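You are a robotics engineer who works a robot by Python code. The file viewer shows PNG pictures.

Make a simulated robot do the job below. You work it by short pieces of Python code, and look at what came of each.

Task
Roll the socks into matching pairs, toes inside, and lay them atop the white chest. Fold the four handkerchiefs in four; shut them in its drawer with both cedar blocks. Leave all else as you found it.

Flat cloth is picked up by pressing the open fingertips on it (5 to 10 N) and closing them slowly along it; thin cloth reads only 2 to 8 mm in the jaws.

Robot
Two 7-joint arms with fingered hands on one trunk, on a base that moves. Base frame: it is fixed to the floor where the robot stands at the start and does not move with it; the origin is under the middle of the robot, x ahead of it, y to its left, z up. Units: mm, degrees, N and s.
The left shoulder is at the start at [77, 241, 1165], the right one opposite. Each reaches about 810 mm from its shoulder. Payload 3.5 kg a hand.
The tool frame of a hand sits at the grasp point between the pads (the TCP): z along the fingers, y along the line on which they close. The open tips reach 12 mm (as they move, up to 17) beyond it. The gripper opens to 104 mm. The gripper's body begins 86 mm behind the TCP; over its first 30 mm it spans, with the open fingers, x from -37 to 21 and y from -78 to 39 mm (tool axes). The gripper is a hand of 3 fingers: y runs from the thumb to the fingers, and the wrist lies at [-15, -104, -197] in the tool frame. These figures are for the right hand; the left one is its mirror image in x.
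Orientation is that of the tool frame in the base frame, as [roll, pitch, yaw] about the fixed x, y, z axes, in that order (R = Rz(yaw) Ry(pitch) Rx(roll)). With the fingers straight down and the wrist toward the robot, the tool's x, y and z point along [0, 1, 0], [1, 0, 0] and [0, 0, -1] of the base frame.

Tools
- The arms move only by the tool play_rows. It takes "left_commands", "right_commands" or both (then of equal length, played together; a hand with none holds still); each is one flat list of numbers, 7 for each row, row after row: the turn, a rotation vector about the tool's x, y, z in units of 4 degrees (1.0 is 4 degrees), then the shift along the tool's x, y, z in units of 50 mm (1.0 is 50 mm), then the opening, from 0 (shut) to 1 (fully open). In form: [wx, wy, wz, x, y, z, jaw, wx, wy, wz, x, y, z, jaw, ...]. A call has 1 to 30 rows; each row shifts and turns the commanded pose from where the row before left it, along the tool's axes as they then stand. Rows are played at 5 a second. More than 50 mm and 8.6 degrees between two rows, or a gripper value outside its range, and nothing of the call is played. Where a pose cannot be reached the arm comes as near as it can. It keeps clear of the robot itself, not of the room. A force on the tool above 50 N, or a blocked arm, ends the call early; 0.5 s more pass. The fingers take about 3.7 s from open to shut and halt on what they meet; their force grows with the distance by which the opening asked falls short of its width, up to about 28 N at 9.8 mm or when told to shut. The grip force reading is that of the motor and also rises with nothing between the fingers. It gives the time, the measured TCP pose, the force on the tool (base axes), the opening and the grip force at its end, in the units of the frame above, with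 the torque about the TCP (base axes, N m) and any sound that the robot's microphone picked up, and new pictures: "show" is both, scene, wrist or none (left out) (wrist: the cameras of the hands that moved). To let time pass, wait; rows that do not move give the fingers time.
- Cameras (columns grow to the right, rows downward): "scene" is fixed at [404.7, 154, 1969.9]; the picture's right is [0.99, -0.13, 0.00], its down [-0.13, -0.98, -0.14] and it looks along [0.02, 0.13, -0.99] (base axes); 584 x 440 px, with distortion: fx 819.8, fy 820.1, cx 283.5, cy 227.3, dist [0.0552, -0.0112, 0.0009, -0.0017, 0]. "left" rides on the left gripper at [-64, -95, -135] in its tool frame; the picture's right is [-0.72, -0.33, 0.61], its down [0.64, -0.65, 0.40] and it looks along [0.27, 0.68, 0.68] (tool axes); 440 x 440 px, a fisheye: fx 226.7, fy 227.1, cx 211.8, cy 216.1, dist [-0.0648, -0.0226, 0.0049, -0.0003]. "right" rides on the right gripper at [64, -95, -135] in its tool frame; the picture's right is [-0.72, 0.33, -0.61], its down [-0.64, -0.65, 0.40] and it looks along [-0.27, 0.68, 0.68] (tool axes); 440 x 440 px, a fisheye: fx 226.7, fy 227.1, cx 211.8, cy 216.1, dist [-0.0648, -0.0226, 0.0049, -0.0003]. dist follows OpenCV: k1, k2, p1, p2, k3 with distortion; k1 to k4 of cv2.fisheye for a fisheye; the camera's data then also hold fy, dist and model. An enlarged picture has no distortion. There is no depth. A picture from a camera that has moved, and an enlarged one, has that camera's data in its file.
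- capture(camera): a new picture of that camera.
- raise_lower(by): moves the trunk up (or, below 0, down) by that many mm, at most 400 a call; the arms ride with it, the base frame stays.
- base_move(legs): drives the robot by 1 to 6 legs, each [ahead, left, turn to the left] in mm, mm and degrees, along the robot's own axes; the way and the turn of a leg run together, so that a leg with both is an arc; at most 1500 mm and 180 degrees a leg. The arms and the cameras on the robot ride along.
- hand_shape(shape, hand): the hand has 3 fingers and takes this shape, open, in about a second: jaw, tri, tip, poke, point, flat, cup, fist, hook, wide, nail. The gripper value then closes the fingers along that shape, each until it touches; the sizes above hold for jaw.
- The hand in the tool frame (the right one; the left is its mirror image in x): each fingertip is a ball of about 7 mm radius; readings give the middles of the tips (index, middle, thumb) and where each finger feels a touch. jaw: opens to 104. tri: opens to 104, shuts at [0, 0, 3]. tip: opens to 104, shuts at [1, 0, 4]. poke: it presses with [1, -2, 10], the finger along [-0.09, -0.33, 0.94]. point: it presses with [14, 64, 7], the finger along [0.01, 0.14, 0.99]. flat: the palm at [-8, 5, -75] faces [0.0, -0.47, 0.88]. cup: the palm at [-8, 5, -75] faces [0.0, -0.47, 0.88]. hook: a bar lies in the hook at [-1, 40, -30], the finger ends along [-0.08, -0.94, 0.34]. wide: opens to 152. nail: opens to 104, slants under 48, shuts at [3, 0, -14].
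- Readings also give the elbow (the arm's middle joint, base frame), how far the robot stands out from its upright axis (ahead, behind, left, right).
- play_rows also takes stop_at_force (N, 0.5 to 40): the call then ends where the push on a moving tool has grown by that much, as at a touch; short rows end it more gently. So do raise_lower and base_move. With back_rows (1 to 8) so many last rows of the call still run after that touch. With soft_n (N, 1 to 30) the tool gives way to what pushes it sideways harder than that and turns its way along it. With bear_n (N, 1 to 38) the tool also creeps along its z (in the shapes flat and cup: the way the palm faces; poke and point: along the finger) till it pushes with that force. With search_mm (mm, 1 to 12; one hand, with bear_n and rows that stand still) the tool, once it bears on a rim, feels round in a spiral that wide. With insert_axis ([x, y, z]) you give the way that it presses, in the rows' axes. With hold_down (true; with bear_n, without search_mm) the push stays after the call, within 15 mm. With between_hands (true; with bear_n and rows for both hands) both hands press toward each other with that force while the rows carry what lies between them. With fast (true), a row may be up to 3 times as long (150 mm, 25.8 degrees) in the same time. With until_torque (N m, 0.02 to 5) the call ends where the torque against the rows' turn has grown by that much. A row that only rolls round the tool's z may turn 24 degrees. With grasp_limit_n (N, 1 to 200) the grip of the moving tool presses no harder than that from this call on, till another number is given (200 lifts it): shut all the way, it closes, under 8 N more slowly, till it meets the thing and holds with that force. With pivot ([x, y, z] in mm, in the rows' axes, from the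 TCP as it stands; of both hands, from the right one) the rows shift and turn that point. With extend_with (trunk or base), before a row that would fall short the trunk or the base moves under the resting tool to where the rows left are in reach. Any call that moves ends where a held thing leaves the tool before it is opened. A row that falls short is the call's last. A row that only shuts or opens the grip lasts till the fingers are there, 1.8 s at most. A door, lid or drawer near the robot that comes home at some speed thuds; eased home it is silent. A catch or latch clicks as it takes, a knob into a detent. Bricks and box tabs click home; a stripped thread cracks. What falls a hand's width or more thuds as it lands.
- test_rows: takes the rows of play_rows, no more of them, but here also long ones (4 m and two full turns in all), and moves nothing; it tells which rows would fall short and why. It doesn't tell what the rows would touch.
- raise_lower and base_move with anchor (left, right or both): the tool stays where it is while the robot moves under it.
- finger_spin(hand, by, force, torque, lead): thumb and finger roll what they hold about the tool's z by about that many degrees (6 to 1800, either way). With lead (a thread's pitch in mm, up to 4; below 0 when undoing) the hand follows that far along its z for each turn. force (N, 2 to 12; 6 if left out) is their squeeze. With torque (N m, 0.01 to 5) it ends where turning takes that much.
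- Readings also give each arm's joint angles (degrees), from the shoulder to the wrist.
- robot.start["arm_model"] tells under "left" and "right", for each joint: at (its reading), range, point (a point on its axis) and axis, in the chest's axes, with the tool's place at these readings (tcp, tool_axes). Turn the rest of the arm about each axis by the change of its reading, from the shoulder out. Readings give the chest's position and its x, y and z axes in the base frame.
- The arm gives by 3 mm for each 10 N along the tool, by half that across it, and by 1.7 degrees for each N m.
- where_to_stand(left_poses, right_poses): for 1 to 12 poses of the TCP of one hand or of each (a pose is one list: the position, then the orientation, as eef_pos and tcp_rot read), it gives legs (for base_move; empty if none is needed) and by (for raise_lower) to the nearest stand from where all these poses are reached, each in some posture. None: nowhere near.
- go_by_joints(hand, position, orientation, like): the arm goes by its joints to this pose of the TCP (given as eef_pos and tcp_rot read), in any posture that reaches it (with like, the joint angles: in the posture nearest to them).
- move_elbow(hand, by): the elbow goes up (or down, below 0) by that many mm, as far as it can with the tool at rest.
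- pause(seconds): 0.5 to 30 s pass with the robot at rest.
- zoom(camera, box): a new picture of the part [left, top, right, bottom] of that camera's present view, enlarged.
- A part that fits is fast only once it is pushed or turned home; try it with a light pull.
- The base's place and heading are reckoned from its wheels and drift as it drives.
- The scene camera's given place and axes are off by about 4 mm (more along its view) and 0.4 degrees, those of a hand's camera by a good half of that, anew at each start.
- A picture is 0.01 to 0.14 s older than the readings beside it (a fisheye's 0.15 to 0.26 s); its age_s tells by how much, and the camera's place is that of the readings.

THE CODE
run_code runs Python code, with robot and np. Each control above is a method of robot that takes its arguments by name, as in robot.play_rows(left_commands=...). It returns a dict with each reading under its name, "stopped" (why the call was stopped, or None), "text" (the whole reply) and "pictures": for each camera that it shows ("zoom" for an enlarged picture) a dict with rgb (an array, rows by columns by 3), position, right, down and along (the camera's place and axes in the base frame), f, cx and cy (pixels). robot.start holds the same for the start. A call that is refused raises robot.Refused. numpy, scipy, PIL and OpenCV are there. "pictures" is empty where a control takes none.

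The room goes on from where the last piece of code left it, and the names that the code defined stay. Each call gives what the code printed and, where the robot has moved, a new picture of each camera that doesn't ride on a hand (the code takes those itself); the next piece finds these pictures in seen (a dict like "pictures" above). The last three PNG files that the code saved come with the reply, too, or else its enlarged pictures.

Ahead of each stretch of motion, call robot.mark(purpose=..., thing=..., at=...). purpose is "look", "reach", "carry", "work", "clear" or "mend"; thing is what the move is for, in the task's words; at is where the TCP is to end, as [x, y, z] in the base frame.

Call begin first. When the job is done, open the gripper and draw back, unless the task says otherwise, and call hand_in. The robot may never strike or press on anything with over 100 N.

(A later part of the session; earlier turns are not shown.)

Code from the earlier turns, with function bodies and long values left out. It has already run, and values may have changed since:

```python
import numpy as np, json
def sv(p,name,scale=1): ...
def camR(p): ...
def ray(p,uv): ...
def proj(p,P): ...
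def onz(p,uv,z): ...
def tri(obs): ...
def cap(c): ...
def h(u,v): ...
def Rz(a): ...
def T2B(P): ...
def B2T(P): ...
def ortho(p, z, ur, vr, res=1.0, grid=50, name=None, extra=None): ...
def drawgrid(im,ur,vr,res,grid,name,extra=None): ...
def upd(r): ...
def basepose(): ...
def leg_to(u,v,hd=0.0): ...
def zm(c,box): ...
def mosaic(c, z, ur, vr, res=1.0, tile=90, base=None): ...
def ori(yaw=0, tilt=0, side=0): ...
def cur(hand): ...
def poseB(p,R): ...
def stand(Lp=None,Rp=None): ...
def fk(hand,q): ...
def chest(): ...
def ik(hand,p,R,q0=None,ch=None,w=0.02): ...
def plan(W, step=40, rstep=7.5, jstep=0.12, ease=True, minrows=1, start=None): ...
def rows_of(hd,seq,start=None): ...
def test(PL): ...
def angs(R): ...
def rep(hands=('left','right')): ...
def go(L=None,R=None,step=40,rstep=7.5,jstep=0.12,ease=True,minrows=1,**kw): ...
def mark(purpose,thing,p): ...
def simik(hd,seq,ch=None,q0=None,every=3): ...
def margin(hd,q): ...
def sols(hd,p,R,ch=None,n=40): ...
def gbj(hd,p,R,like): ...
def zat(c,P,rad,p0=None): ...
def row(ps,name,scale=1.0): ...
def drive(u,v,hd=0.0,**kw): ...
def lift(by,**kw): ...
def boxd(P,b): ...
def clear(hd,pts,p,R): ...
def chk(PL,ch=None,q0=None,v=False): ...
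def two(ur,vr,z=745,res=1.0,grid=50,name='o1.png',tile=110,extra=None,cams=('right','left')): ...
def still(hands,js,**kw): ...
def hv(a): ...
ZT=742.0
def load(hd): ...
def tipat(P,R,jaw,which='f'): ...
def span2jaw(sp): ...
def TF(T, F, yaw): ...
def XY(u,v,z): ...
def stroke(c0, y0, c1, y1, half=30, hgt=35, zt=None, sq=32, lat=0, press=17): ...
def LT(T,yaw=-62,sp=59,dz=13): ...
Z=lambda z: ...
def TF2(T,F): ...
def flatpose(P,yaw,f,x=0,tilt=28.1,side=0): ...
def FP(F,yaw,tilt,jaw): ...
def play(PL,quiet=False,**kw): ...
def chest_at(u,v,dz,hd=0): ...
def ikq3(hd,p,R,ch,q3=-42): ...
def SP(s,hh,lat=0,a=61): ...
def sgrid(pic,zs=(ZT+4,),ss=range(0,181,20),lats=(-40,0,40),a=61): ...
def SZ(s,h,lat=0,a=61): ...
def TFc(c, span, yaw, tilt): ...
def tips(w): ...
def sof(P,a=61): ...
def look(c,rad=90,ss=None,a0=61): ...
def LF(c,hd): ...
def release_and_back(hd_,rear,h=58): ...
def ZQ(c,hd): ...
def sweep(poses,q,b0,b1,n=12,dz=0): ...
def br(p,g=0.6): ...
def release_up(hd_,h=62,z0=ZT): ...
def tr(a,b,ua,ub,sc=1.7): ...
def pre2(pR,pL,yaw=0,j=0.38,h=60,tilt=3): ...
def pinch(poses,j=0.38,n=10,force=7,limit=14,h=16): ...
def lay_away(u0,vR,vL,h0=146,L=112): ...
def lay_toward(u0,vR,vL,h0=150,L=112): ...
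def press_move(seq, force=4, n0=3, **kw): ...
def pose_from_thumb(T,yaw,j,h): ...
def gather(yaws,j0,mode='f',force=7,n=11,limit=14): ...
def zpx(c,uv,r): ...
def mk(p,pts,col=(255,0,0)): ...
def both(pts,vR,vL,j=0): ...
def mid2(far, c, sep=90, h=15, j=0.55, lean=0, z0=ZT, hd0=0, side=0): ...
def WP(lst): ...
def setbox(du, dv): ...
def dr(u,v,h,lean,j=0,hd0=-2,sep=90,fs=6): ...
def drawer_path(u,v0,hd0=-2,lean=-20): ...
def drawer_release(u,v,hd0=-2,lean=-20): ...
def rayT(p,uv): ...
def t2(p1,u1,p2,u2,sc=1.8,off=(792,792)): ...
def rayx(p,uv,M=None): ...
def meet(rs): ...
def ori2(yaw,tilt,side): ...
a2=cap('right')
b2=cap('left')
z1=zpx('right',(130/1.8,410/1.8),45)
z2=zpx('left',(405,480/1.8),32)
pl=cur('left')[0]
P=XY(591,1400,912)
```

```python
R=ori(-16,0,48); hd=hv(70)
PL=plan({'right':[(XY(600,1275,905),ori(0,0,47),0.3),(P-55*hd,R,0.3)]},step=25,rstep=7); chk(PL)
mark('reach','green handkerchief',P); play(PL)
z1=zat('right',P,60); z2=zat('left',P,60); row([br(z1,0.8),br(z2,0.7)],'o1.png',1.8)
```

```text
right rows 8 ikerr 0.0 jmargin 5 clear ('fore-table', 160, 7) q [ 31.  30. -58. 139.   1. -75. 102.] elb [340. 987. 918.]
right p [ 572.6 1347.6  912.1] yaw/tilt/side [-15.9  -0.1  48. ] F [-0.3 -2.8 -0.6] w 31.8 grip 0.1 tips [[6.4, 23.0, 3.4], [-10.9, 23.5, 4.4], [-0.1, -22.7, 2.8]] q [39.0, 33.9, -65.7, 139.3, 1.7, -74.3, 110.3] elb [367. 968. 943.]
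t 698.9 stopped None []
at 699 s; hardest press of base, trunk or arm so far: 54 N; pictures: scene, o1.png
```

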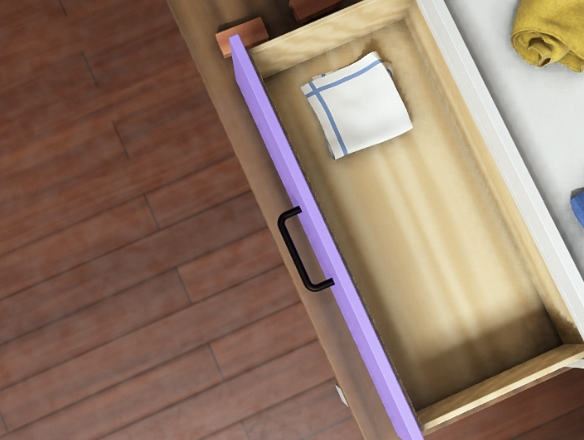

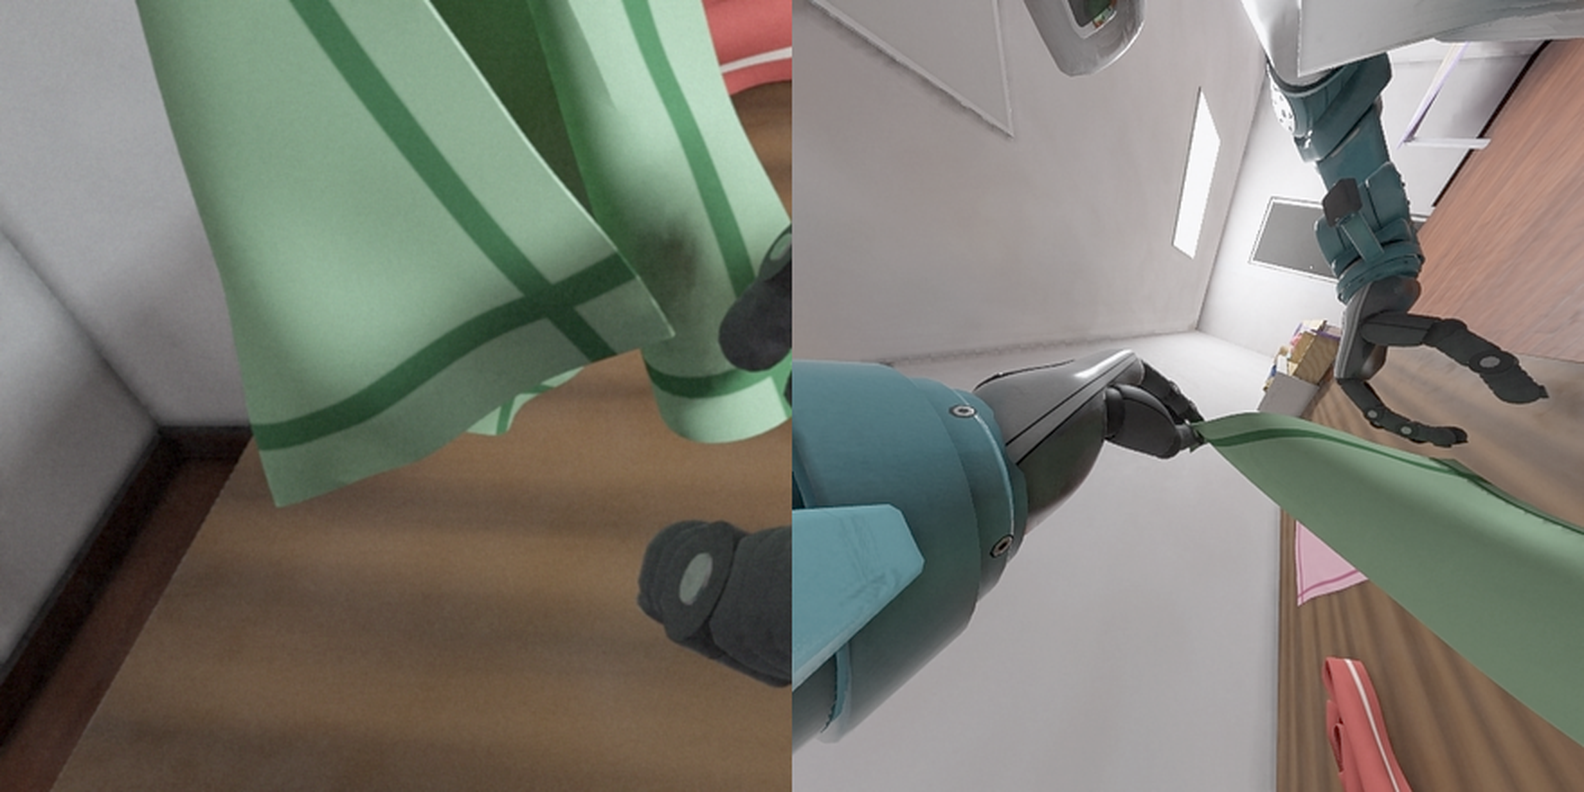

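```python
upd(robot.pause(seconds=1.0))
z1=zat('right',P,60); z2=zpx('left',(405,480/1.8),32); row([br(z1,0.8),br(z2,0.7)],'o1.png',1.8)
```

```text
at 701 s; hardest press of base, trunk or arm so far: 54 N; pictures: scene, o1.png
```

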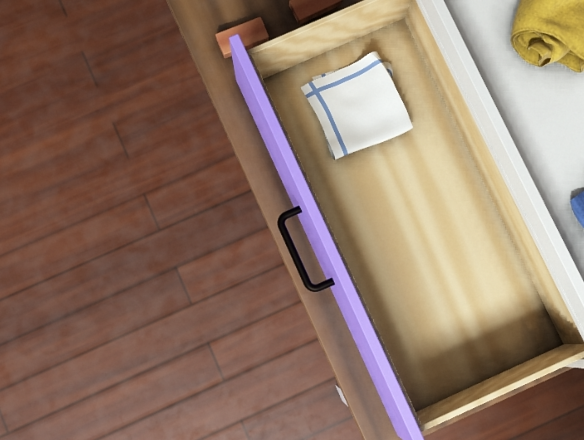

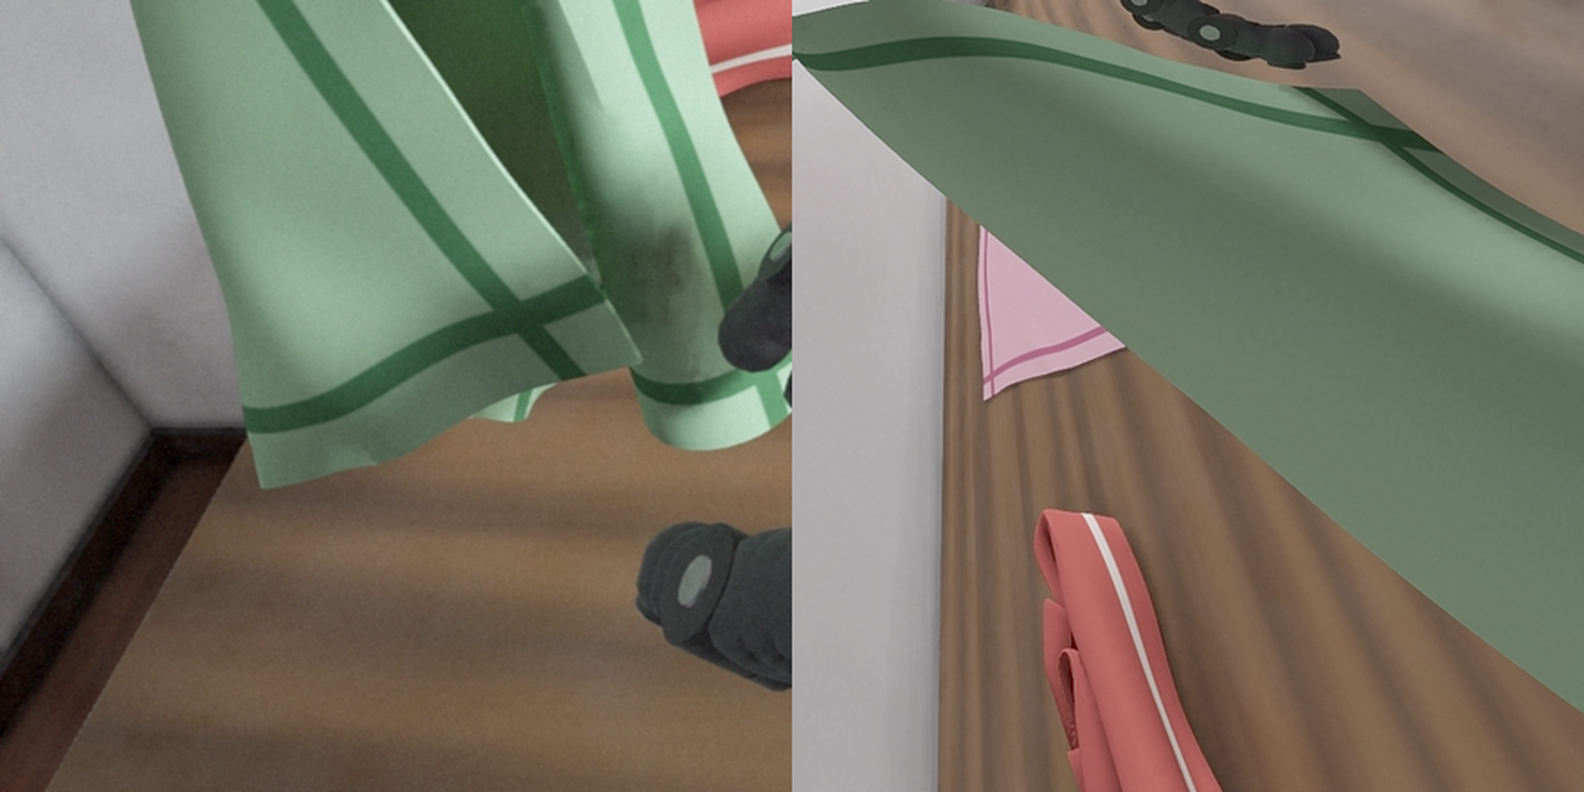

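```python
for nm,u1,u2 in (('tip',(642,362),(1358,90)),('cross',(522,315),(1380,135)),('s side',(595,288),(1298,88)),('s hem',(568,378),(1425,142))):
    print(nm,tr(z1,z2,u1,u2,1.8))
upd(robot.pause(seconds=2.0))
z1=zat('right',P,60); z2=zpx('left',(405,480/1.8),32); row([br(z1,0.8),br(z2,0.7)],'o1.png',1.8)
```

```text
tip (array([ 592., 1369.,  907.]), array([0.3, 0.3]))
cross (array([ 598., 1392.,  914.]), array([0.8, 0.8]))
s side (array([ 598., 1375.,  922.]), array([0.3, 0.3]))
s hem (array([ 595., 1386.,  900.]), array([0.2, 0.2]))
at 703 s; hardest press of base, trunk or arm so far: 54 N; pictures: scene, o1.png
```

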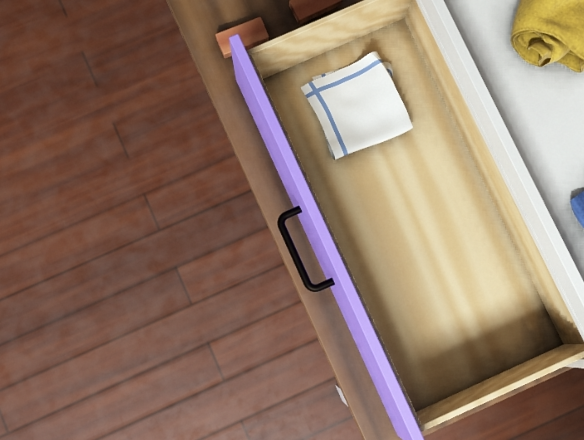

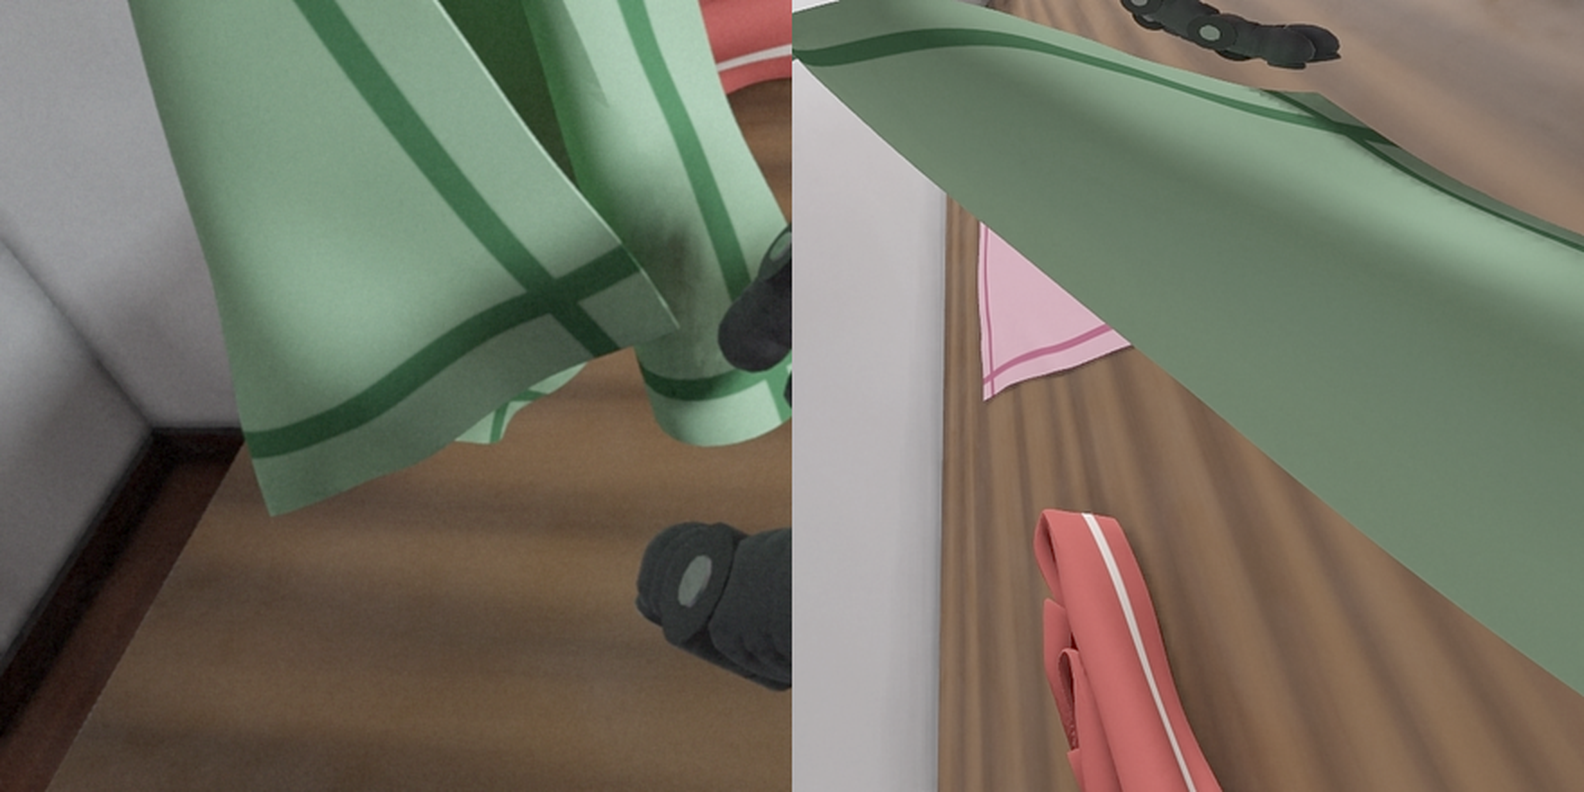

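```python
for nm,u1,u2 in (('tip',(680,327),(1318,93)),('cross',(556,297),(1345,127))):
    print(nm,tr(z1,z2,u1,u2,1.8))
R=ori(-12,0,48); P=XY(602,1390,916)
PL=plan({'right':[(XY(588,1356,914),R,0.32),(P,R,0.32)]},step=14,rstep=7); chk(PL)
play(PL)
z1=zat('right',P,60); z2=zpx('left',(405,480/1.8),32); row([br(z1,0.8),br(z2,0.7)],'o1.png',1.8)
p,Rr=cur('right')
for y in (-8,0,8,14,21):
    print(y,(proj(z1,T2B(p+Rr@np.array([-2,y,4])))[0]*1.8).round(0))
```

```text
tip (array([ 600., 1363.,  908.]), array([0.3, 0.3]))
cross (array([ 601., 1386.,  915.]), array([0.7, 0.7]))
right rows 5 ikerr 0.0 jmargin 7 clear ('fore-table', 156, 4) q [ 45.  26. -66. 130.   7. -72. 107.] elb [ 401. 1003.  944.]
right p [ 601.5 1390.1  915.9] yaw/tilt/side [-12.   -0.2  47.9] F [-0.3 -2.7 -0.8] w 33.2 grip 0.0 tips [[6.7, 24.4, 4.0], [-10.8, 24.2, 4.3], [0.2, -24.2, 3.3]] q [45.0, 26.3, -66.6, 130.1, 6.9, -71.8, 107.1] elb [ 402. 1002.  945.]
t 704.3 stopped None []
-8 [388. 401.]
0 [404. 365.]
8 [418. 331.]
14 [429. 307.]
21 [441. 280.]
at 704 s; hardest press of base, trunk or arm so far: 54 N; pictures: scene, o1.png
```

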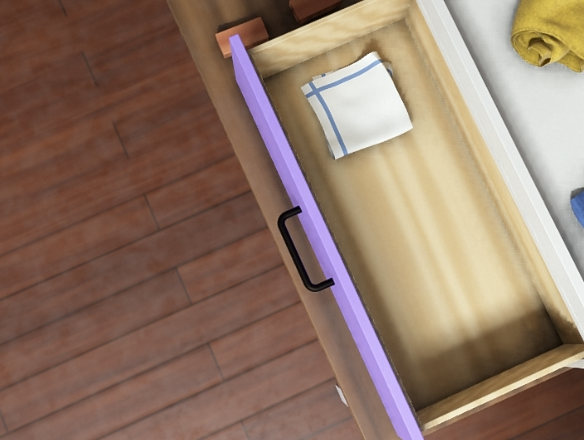

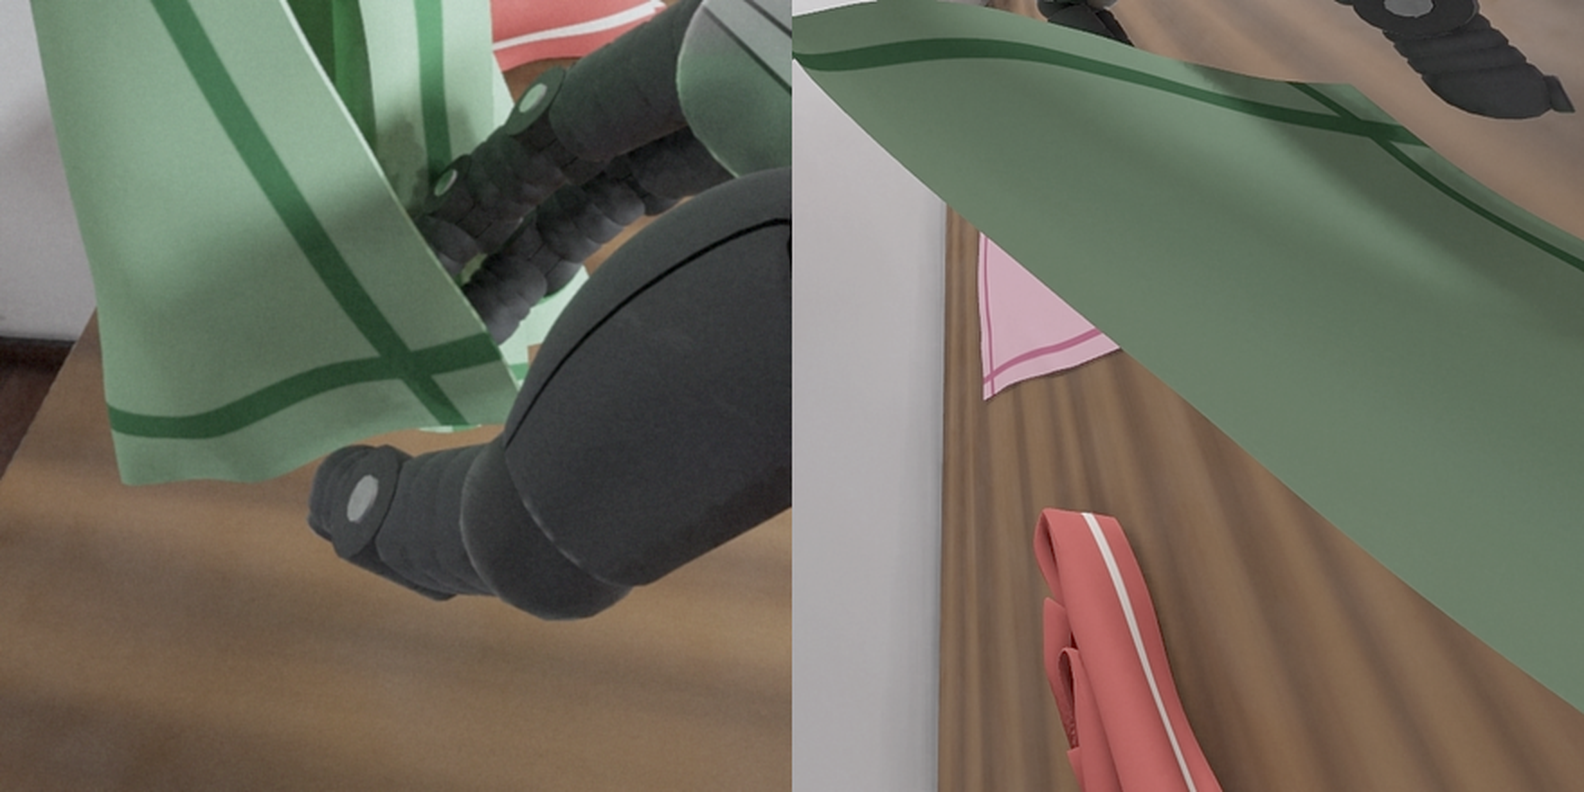

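```python
still(['right'],[0.26,0.2,0.14,0.08,0.02,0,0,0],grasp_limit_n=14)
W={'left':[(XY(650,1450,1065),ori2(-68,30,22),0),(XY(632,1470,1012),ori(-30,10,0),0)],
   'right':[(XY(615,1325,945),ori(8,4,28),0),(XY(632,1272,1012),ori(30,10,0),0)]}
PL=plan(W,step=20,rstep=6); chk(PL); t=test(PL).split('\n')[0]; print(t)
print([round(np.linalg.norm(a[0]-b[0])) for a,b in zip(PL['left'],PL['right'])])
if t.startswith('every'):
    mark('work','green handkerchief',XY(632,1272,1012)); play(PL)
    a2=cap('right'); b2=cap('left'); row([br(a2,0.8),br(b2,0.8)],'o1.png',1.8)
```

```text
right p [ 601.3 1390.   916. ] yaw/tilt/side [-12.   -0.2  47.9] F [-0.1 -2.5 -0.5] w 0.3 grip 14.3 tips [[6.5, 6.3, 4.0], [-13.0, 4.0, 2.7], [-0.2, -6.9, 1.8]] q [45.0, 26.3, -66.6, 130.1, 6.8, -71.8, 107.1] elb [ 402. 1002.  945.]
t 709.8 stopped None []
left rows 15 ikerr 0.1 jmargin 3 clear ('cam-table', 297, 0) q [ 75.  52. -58. 139.  51. -81.  53.] elb [ 478. 1813. 1097.]
right rows 15 ikerr 0.0 jmargin 13 clear ('fore-table', 163, 0) q [ 82.  41. -67. 131.  51. -77.  51.] elb [ 459.  930. 1106.]
every row is in reach
[182, 180, 178, 177, 176, 177, 177, 178, 179, 181, 184, 188, 191, 195, 198]
left p [ 632.  1470.1 1011.7] yaw/tilt/side [-29.9  10.2   0.2] F [-0.1  1.  -0.2] w 0.7 grip 14.2 tips [[-5.2, 8.5, 3.8], [11.3, 6.4, 2.8], [0.7, -3.8, 1.0]] q [66.0, 47.7, -47.9, 139.3, 49.3, -87.1, 48.5] elb [ 478. 1799. 1064.]
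right p [ 631.7 1272.1 1011.9] yaw/tilt/side [29.8 10.3  0.2] F [0.3 0.8 0.1] w 0.3 grip 14.1 tips [[6.5, 6.3, 4.0], [-13.0, 4.0, 2.7], [-0.2, -6.9, 1.8]] q [82.3, 41.4, -67.1, 131.2, 51.0, -76.8, 51.9] elb [ 459.  929. 1107.]
t 714.4 stopped None []
at 715 s; hardest press of base, trunk or arm so far: 54 N; pictures: scene, o1.png
```

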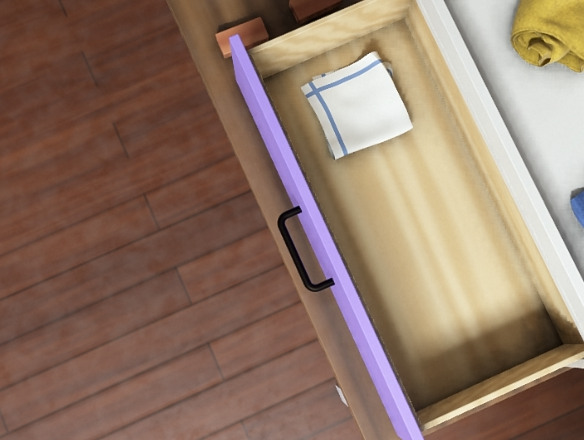

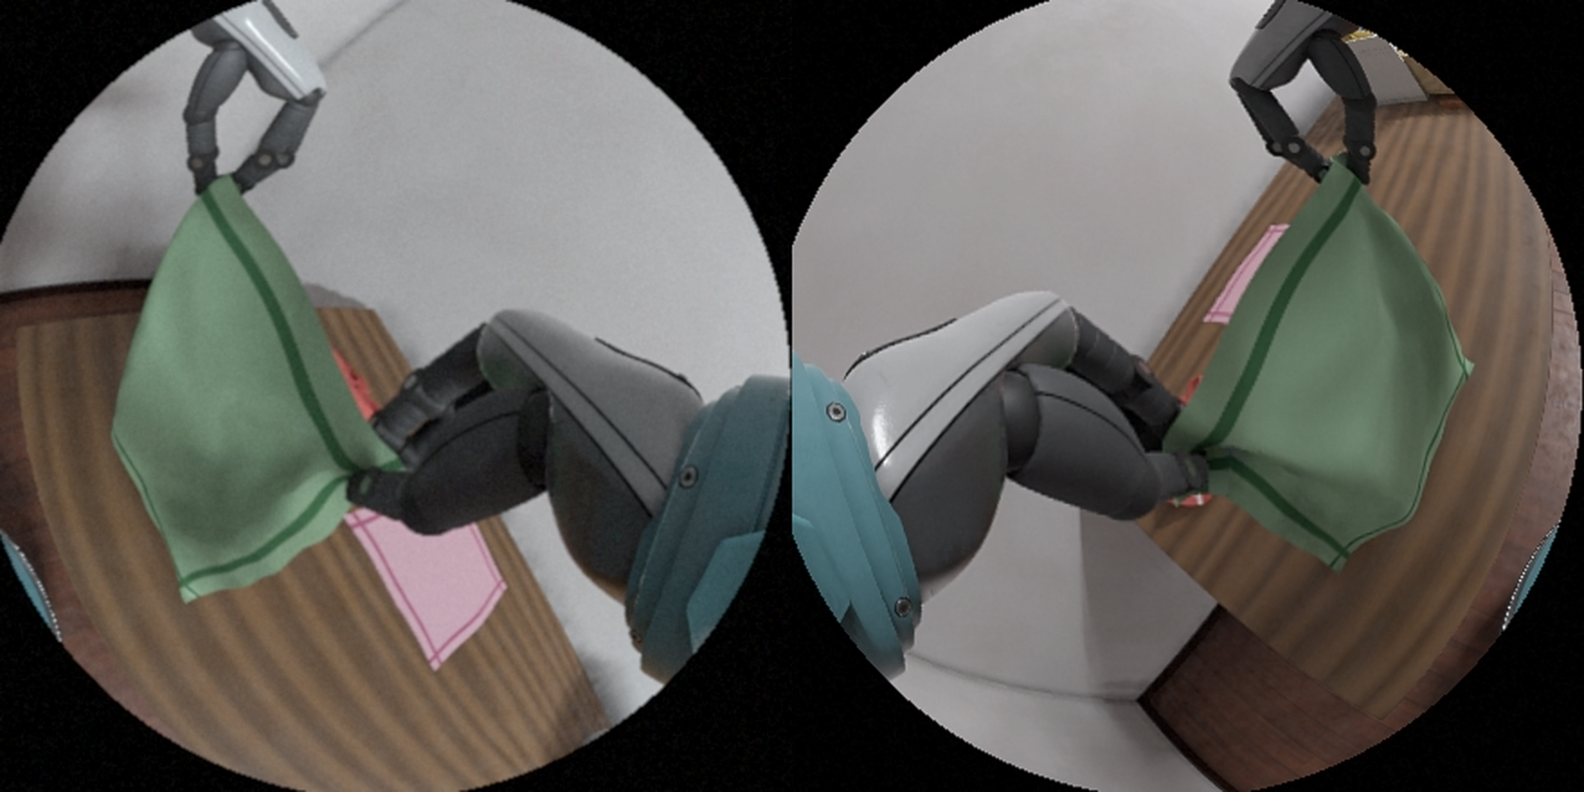

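```python
upd(robot.pause(seconds=1.0))
a2=cap('right'); b2=cap('left'); row([br(a2,0.8),br(b2,0.8)],'o1.png',1.8)
W=both([(634,252,30,10),(668,228,30,8),(730,174,28,4),(796,116,26,0)],1269,1473)
PL=plan(W,step=16,rstep=6); chk(PL); print(test(PL).split('\n')[0])
```

```text
right rows 17 ikerr 0.0 jmargin 13 clear ('hand-table', 168, 16) q [ 77.  21. -76.  76.  53. -56.  26.] elb [ 501. 1022. 1064.]
left rows 17 ikerr 0.0 jmargin 5 clear ('hand-table', 168, 16) q [ 64.  32. -58.  88.  45. -65.  25.] elb [ 508. 1725. 1025.]
every row is in reach
at 717 s; hardest press of base, trunk or arm so far: 54 N; pictures: scene, o1.png
```

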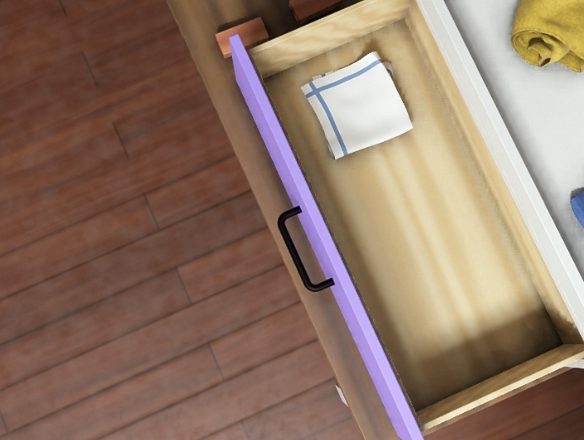

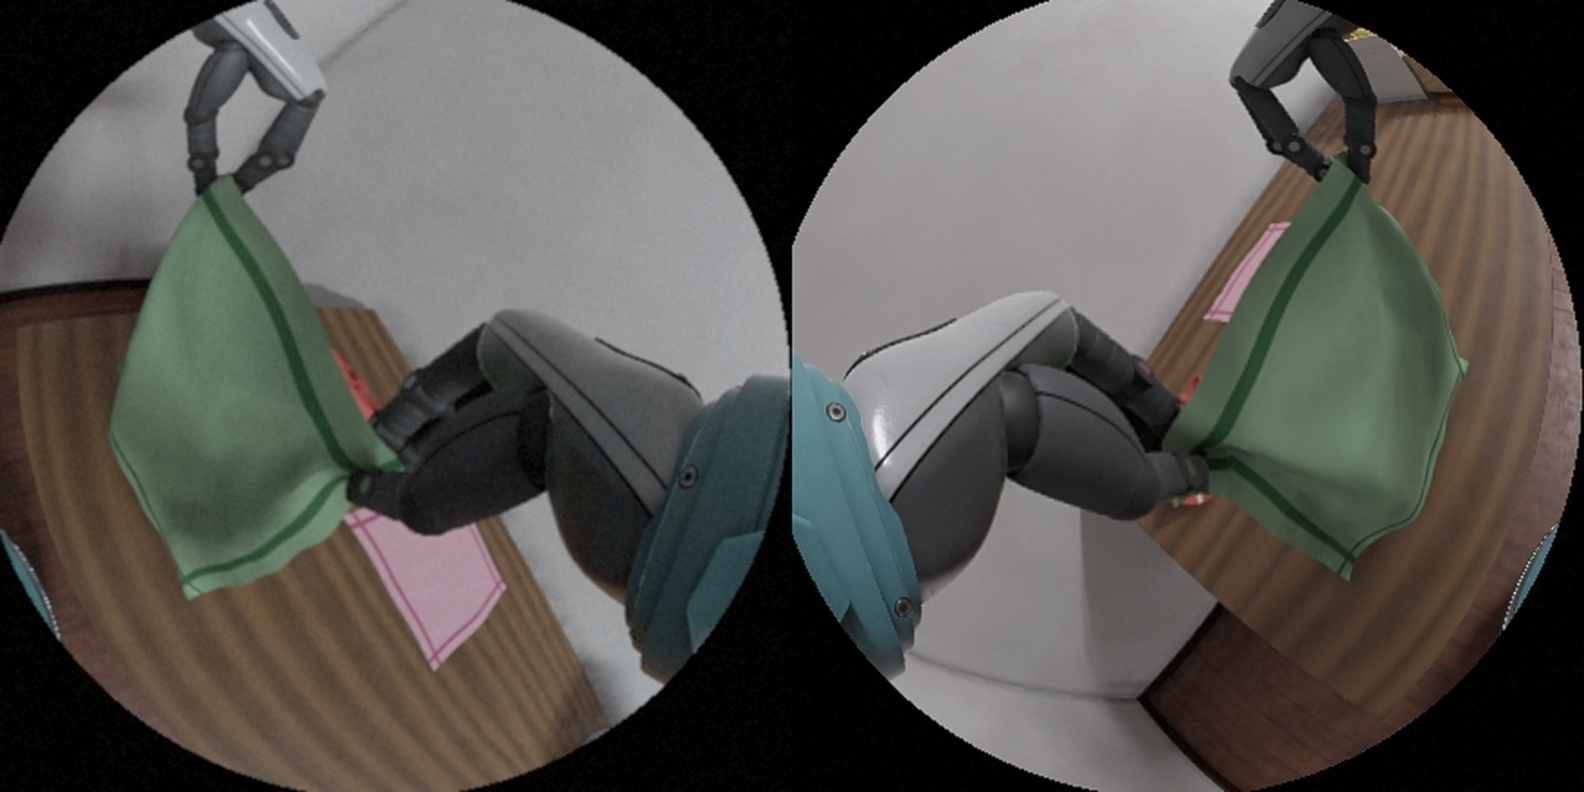

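```python
print(tr(a2,b2,(190,600),(1470,362),1.8),tr(a2,b2,(110,435),(1349,580),1.8))
mark('work','green handkerchief',XY(796,1269,ZT+116)); play(PL)
a2=cap('right'); b2=cap('left'); row([br(a2,0.8),br(b2,0.8)],'o2.png',1.8)
two((560,860),(1190,1560),z=744,res=0.6)
```

```text
(array([ 598., 1250.,  781.]), array([2.6, 2.6])) (array([ 671., 1489.,  611.]), array([18.9, 18.9]))
right p [ 795.7 1268.4  858.5] yaw/tilt/side [26.1 -0.1 -0.4] F [ 0.3  0.6 -0.1] w 0.3 grip 13.8 tips [[6.5, 6.3, 4.0], [-13.0, 4.0, 2.7], [-0.2, -6.9, 1.8]] q [76.7, 21.0, -75.2, 75.6, 52.7, -57.0, 25.9] elb [ 500. 1023. 1063.]
left p [ 795.6 1472.2  857.6] yaw/tilt/side [-26.2   0.3  -0.1] F [-0.4  0.6  0.2] w 0.7 grip 13.9 tips [[-5.2, 8.5, 3.8], [11.3, 6.4, 2.8], [0.7, -3.8, 1.0]] q [63.1, 31.5, -56.6, 87.8, 44.2, -65.3, 24.6] elb [ 507. 1724. 1021.]
t 720.7 stopped None []
at 721 s; hardest press of base, trunk or arm so far: 54 N; pictures: scene, o2.png, o1.png
```

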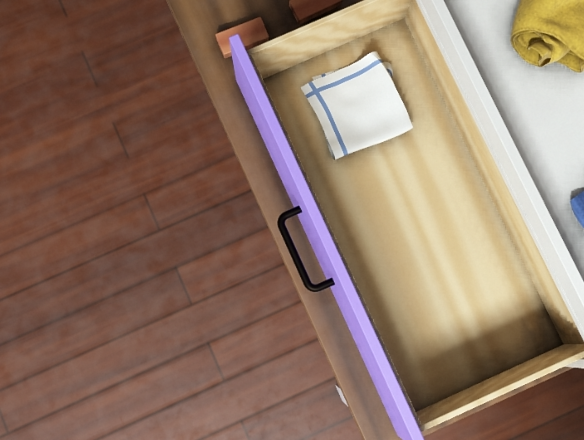

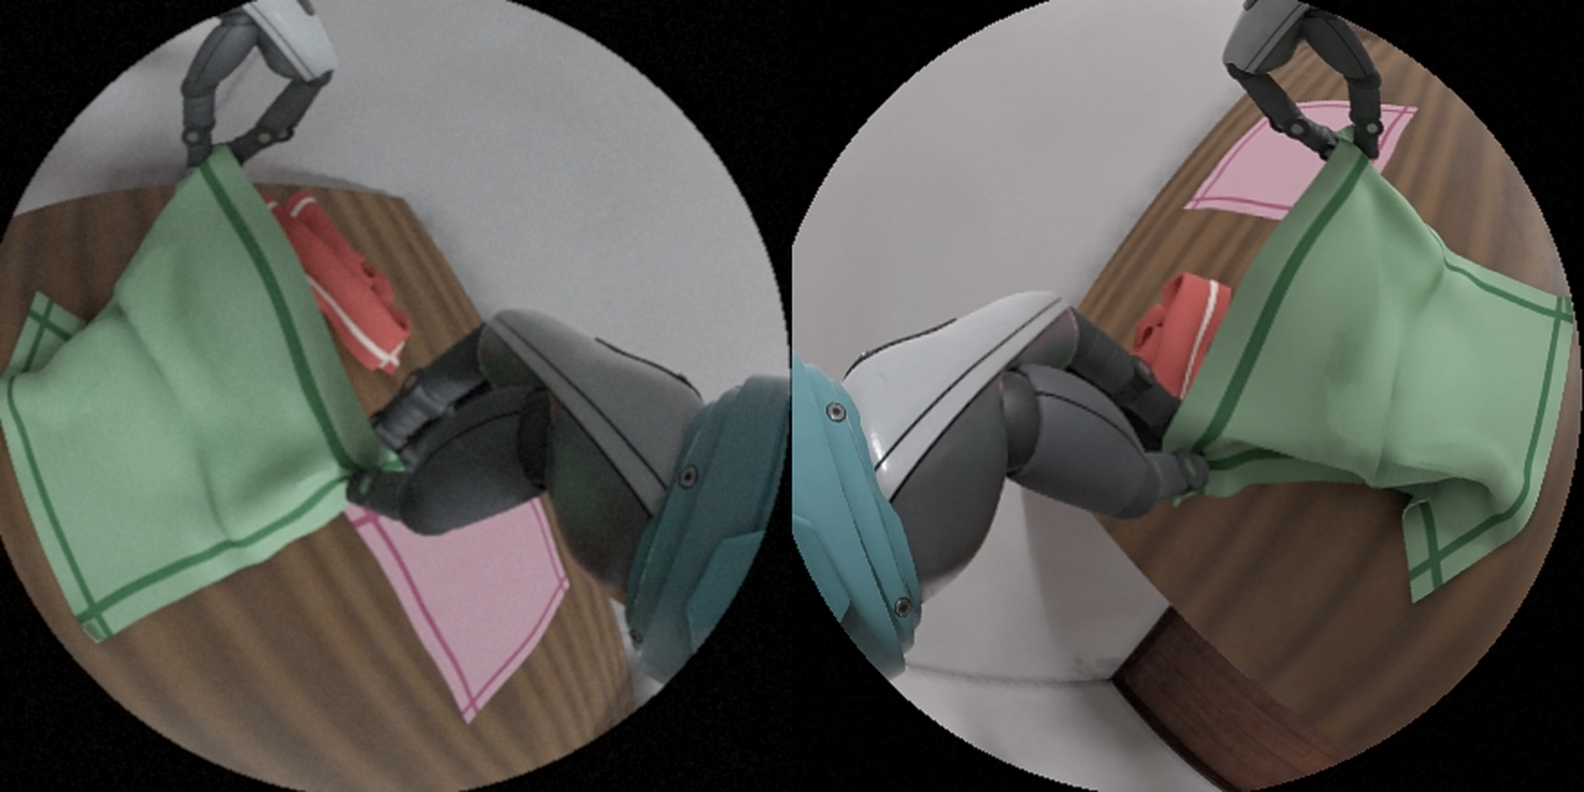

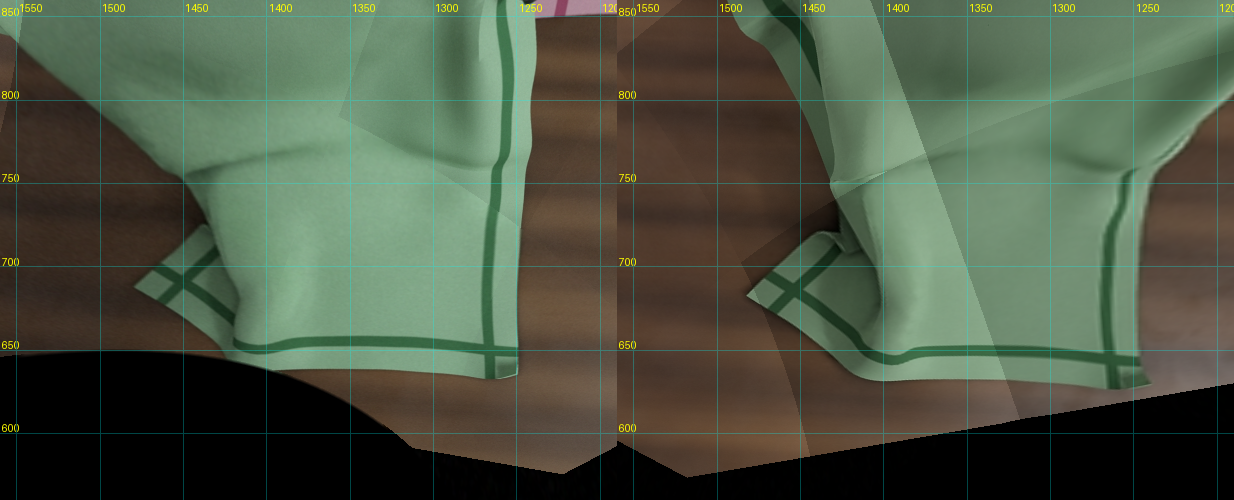

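```python
W={'right':[(XY(820,1269,ZT+122),ori(26,2),0),(XY(852,1269,ZT+120),ori(24,6),0)],
   'left':[(XY(820,1474,ZT+122),ori(-26,2,26),0),(XY(852,1474,ZT+120),ori(-24,6,36),0)]}
PL=plan(W,step=10,rstep=6); chk(PL); t=test(PL).split('\n')[0]; print(t)
if t.startswith('every'):
    mark('mend','green handkerchief',XY(852,1269,ZT+120)); play(PL)
    a2=cap('right'); b2=cap('left'); row([br(a2,0.8),br(b2,0.8)],'o2.png',1.8)
    two((600,900),(1190,1560),z=744,res=0.6)
```

```text
right rows 9 ikerr 0.0 jmargin 38 clear ('hand-table', 169, 8) q [ 77.  15. -73.  61.  53. -47.  20.] elb [ 511. 1052. 1065.]
left rows 9 ikerr 0.0 jmargin 40 clear ('hand-table', 150, 8) q [ 70.  20. -72.  79.  10. -72.  28.] elb [ 534. 1662. 1030.]
every row is in reach
right p [ 852.4 1269.2  862. ] yaw/tilt/side [23.9  6.2  0.3] F [0.2 0.6 0.3] w 0.3 grip 14.0 tips [[6.5, 6.3, 4.0], [-13.0, 4.0, 2.7], [-0.2, -6.9, 1.8]] q [77.0, 15.2, -72.5, 60.8, 53.0, -47.5, 19.7] elb [ 510. 1052. 1063.]
left p [ 852.2 1474.7  862.9] yaw/tilt/side [-24.4   5.8  36.2] F [-0.6  1.2 -0.5] w 1.0 grip 14.1 tips [[-6.4, 9.0, 3.6], [11.3, 5.6, 3.3], [0.9, -1.8, 1.1]] q [70.0, 20.1, -72.9, 79.4, 10.8, -72.3, 28.4] elb [ 534. 1663. 1032.]
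t 723.3 stopped None []
at 723 s; hardest press of base, trunk or arm so far: 54 N; pictures: scene, o2.png, o1.png
```

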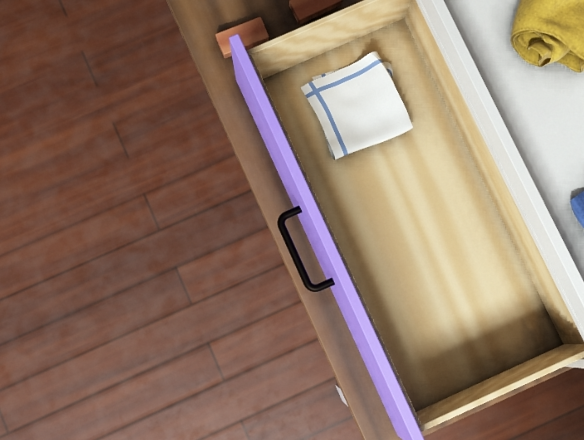

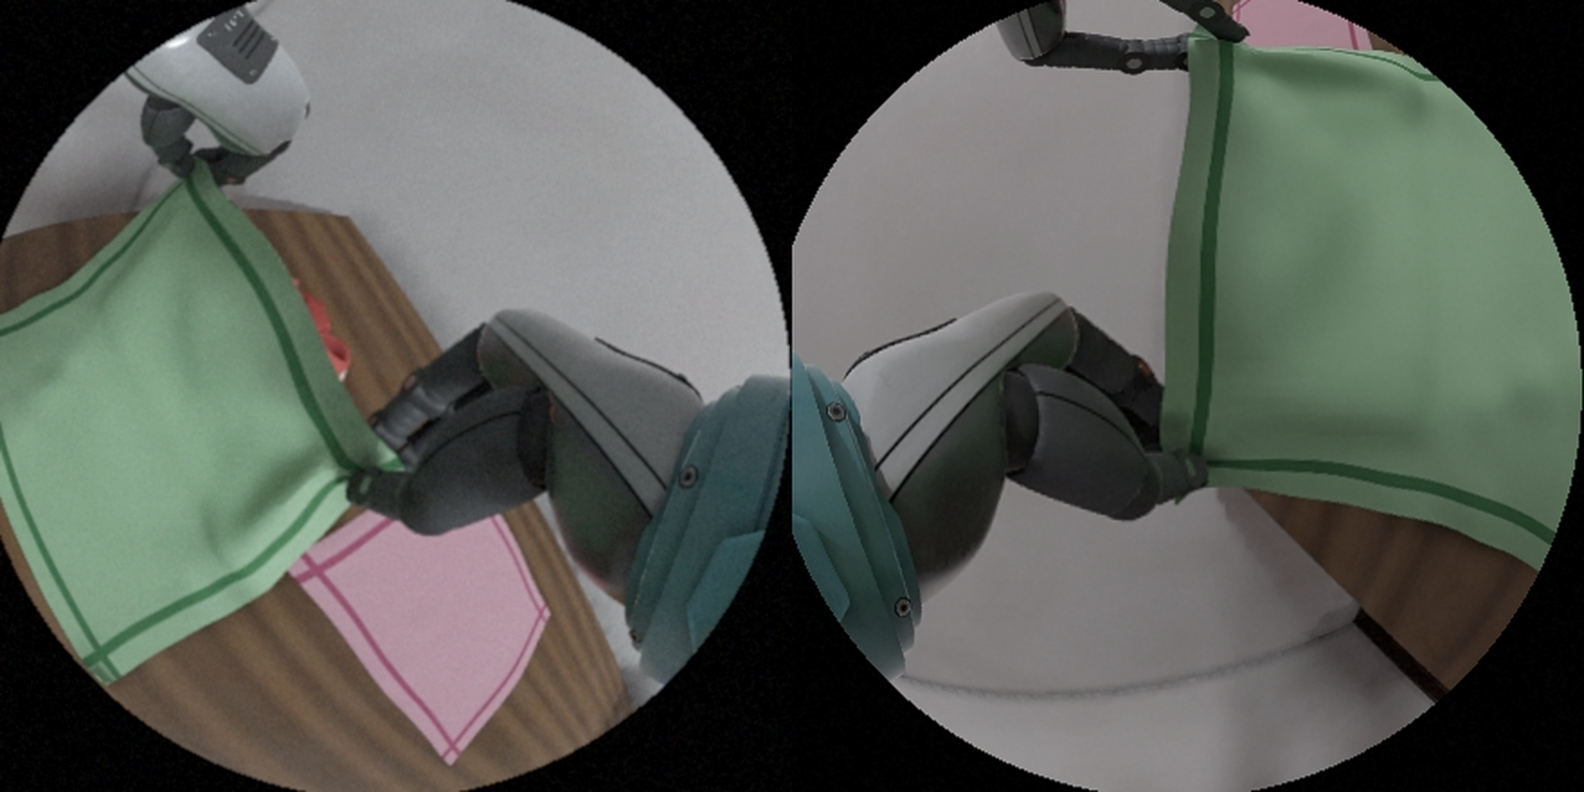

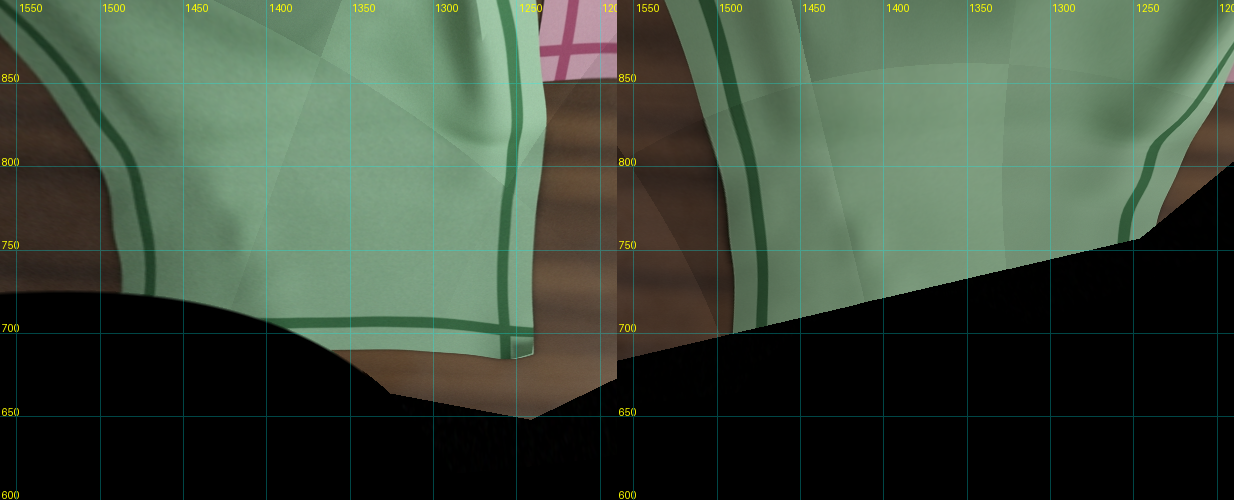

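```python
def both2(pts,vR,vL,j=0):
    return {'right':[(XY(u,vR,ZT+h),ori2(y,t,-sr),j) for u,h,y,t,sr,sl in pts],'left':[(XY(u,vL,ZT+h),ori2(-y,t,sl),j) for u,h,y,t,sr,sl in pts]}
W=both2([(826,113,26,10,0,34),(792,93,28,18,0,30),(757,60,30,27,0,26)],1261,1466)
PL=plan(W,step=14,rstep=6); q=chk(PL); t=test(PL).split('\n')[0]; print(t)
PL2=plan(both2([(714,18,33,36,0,18)],1260,1466),step=12,rstep=6,start={h:PL[h][-1] for h in PL}); chk(PL2,q0=q)
if t.startswith('every'):
    mark('work','green handkerchief',XY(714,1260,ZT+18)); play(PL)
    a2=cap('right'); b2=cap('left'); row([br(a2,0.8),br(b2,0.8)],'o2.png',1.8)
    two((620,900),(1190,1560),z=744,res=0.6)
```

```text
right rows 10 ikerr 0.0 jmargin 41 clear ('hand-table', 90, 9) q [ 48.  33. -63.  93.  15. -28.  39.] elb [401. 970. 967.]
left rows 10 ikerr 0.0 jmargin 40 clear ('cam-table', 72, 9) q [ 48.  35. -75. 104. -22. -61.  60.] elb [ 451. 1741.  967.]
every row is in reach
right rows 6 ikerr 0.0 jmargin 51 clear ('hand-table', 36, 5) q [ 29.  32. -52.  92.  -1. -11.  38.] elb [334. 977. 922.]
left rows 6 ikerr 0.0 jmargin 40 clear ('cam-table', 22, 5) q [ 37.  40. -74. 102. -45. -47.  82.] elb [ 403. 1769.  950.]
right p [ 756.8 1260.3  802. ] yaw/tilt/side [30.2 26.8  0. ] F [ 0.7 -0.2  0.3] w 0.3 grip 13.8 tips [[6.5, 6.3, 4.0], [-13.0, 4.0, 2.7], [-0.2, -6.9, 1.8]] q [49.3, 33.7, -65.0, 93.1, 14.3, -27.4, 40.4] elb [405. 967. 971.]
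left p [ 756.3 1465.   801.2] yaw/tilt/side [-17.4  29.3  22.9] F [-0.2  1.7 -0.3] w 0.7 grip 14.2 tips [[-5.8, 9.0, 4.3], [11.3, 5.6, 3.3], [2.2, -2.8, 2.0]] q [48.3, 34.7, -74.8, 103.7, -21.7, -61.9, 60.2] elb [ 452. 1741.  966.]
t 725.8 stopped None []
at 726 s; hardest press of base, trunk or arm so far: 54 N; pictures: scene, o2.png, o1.png
```

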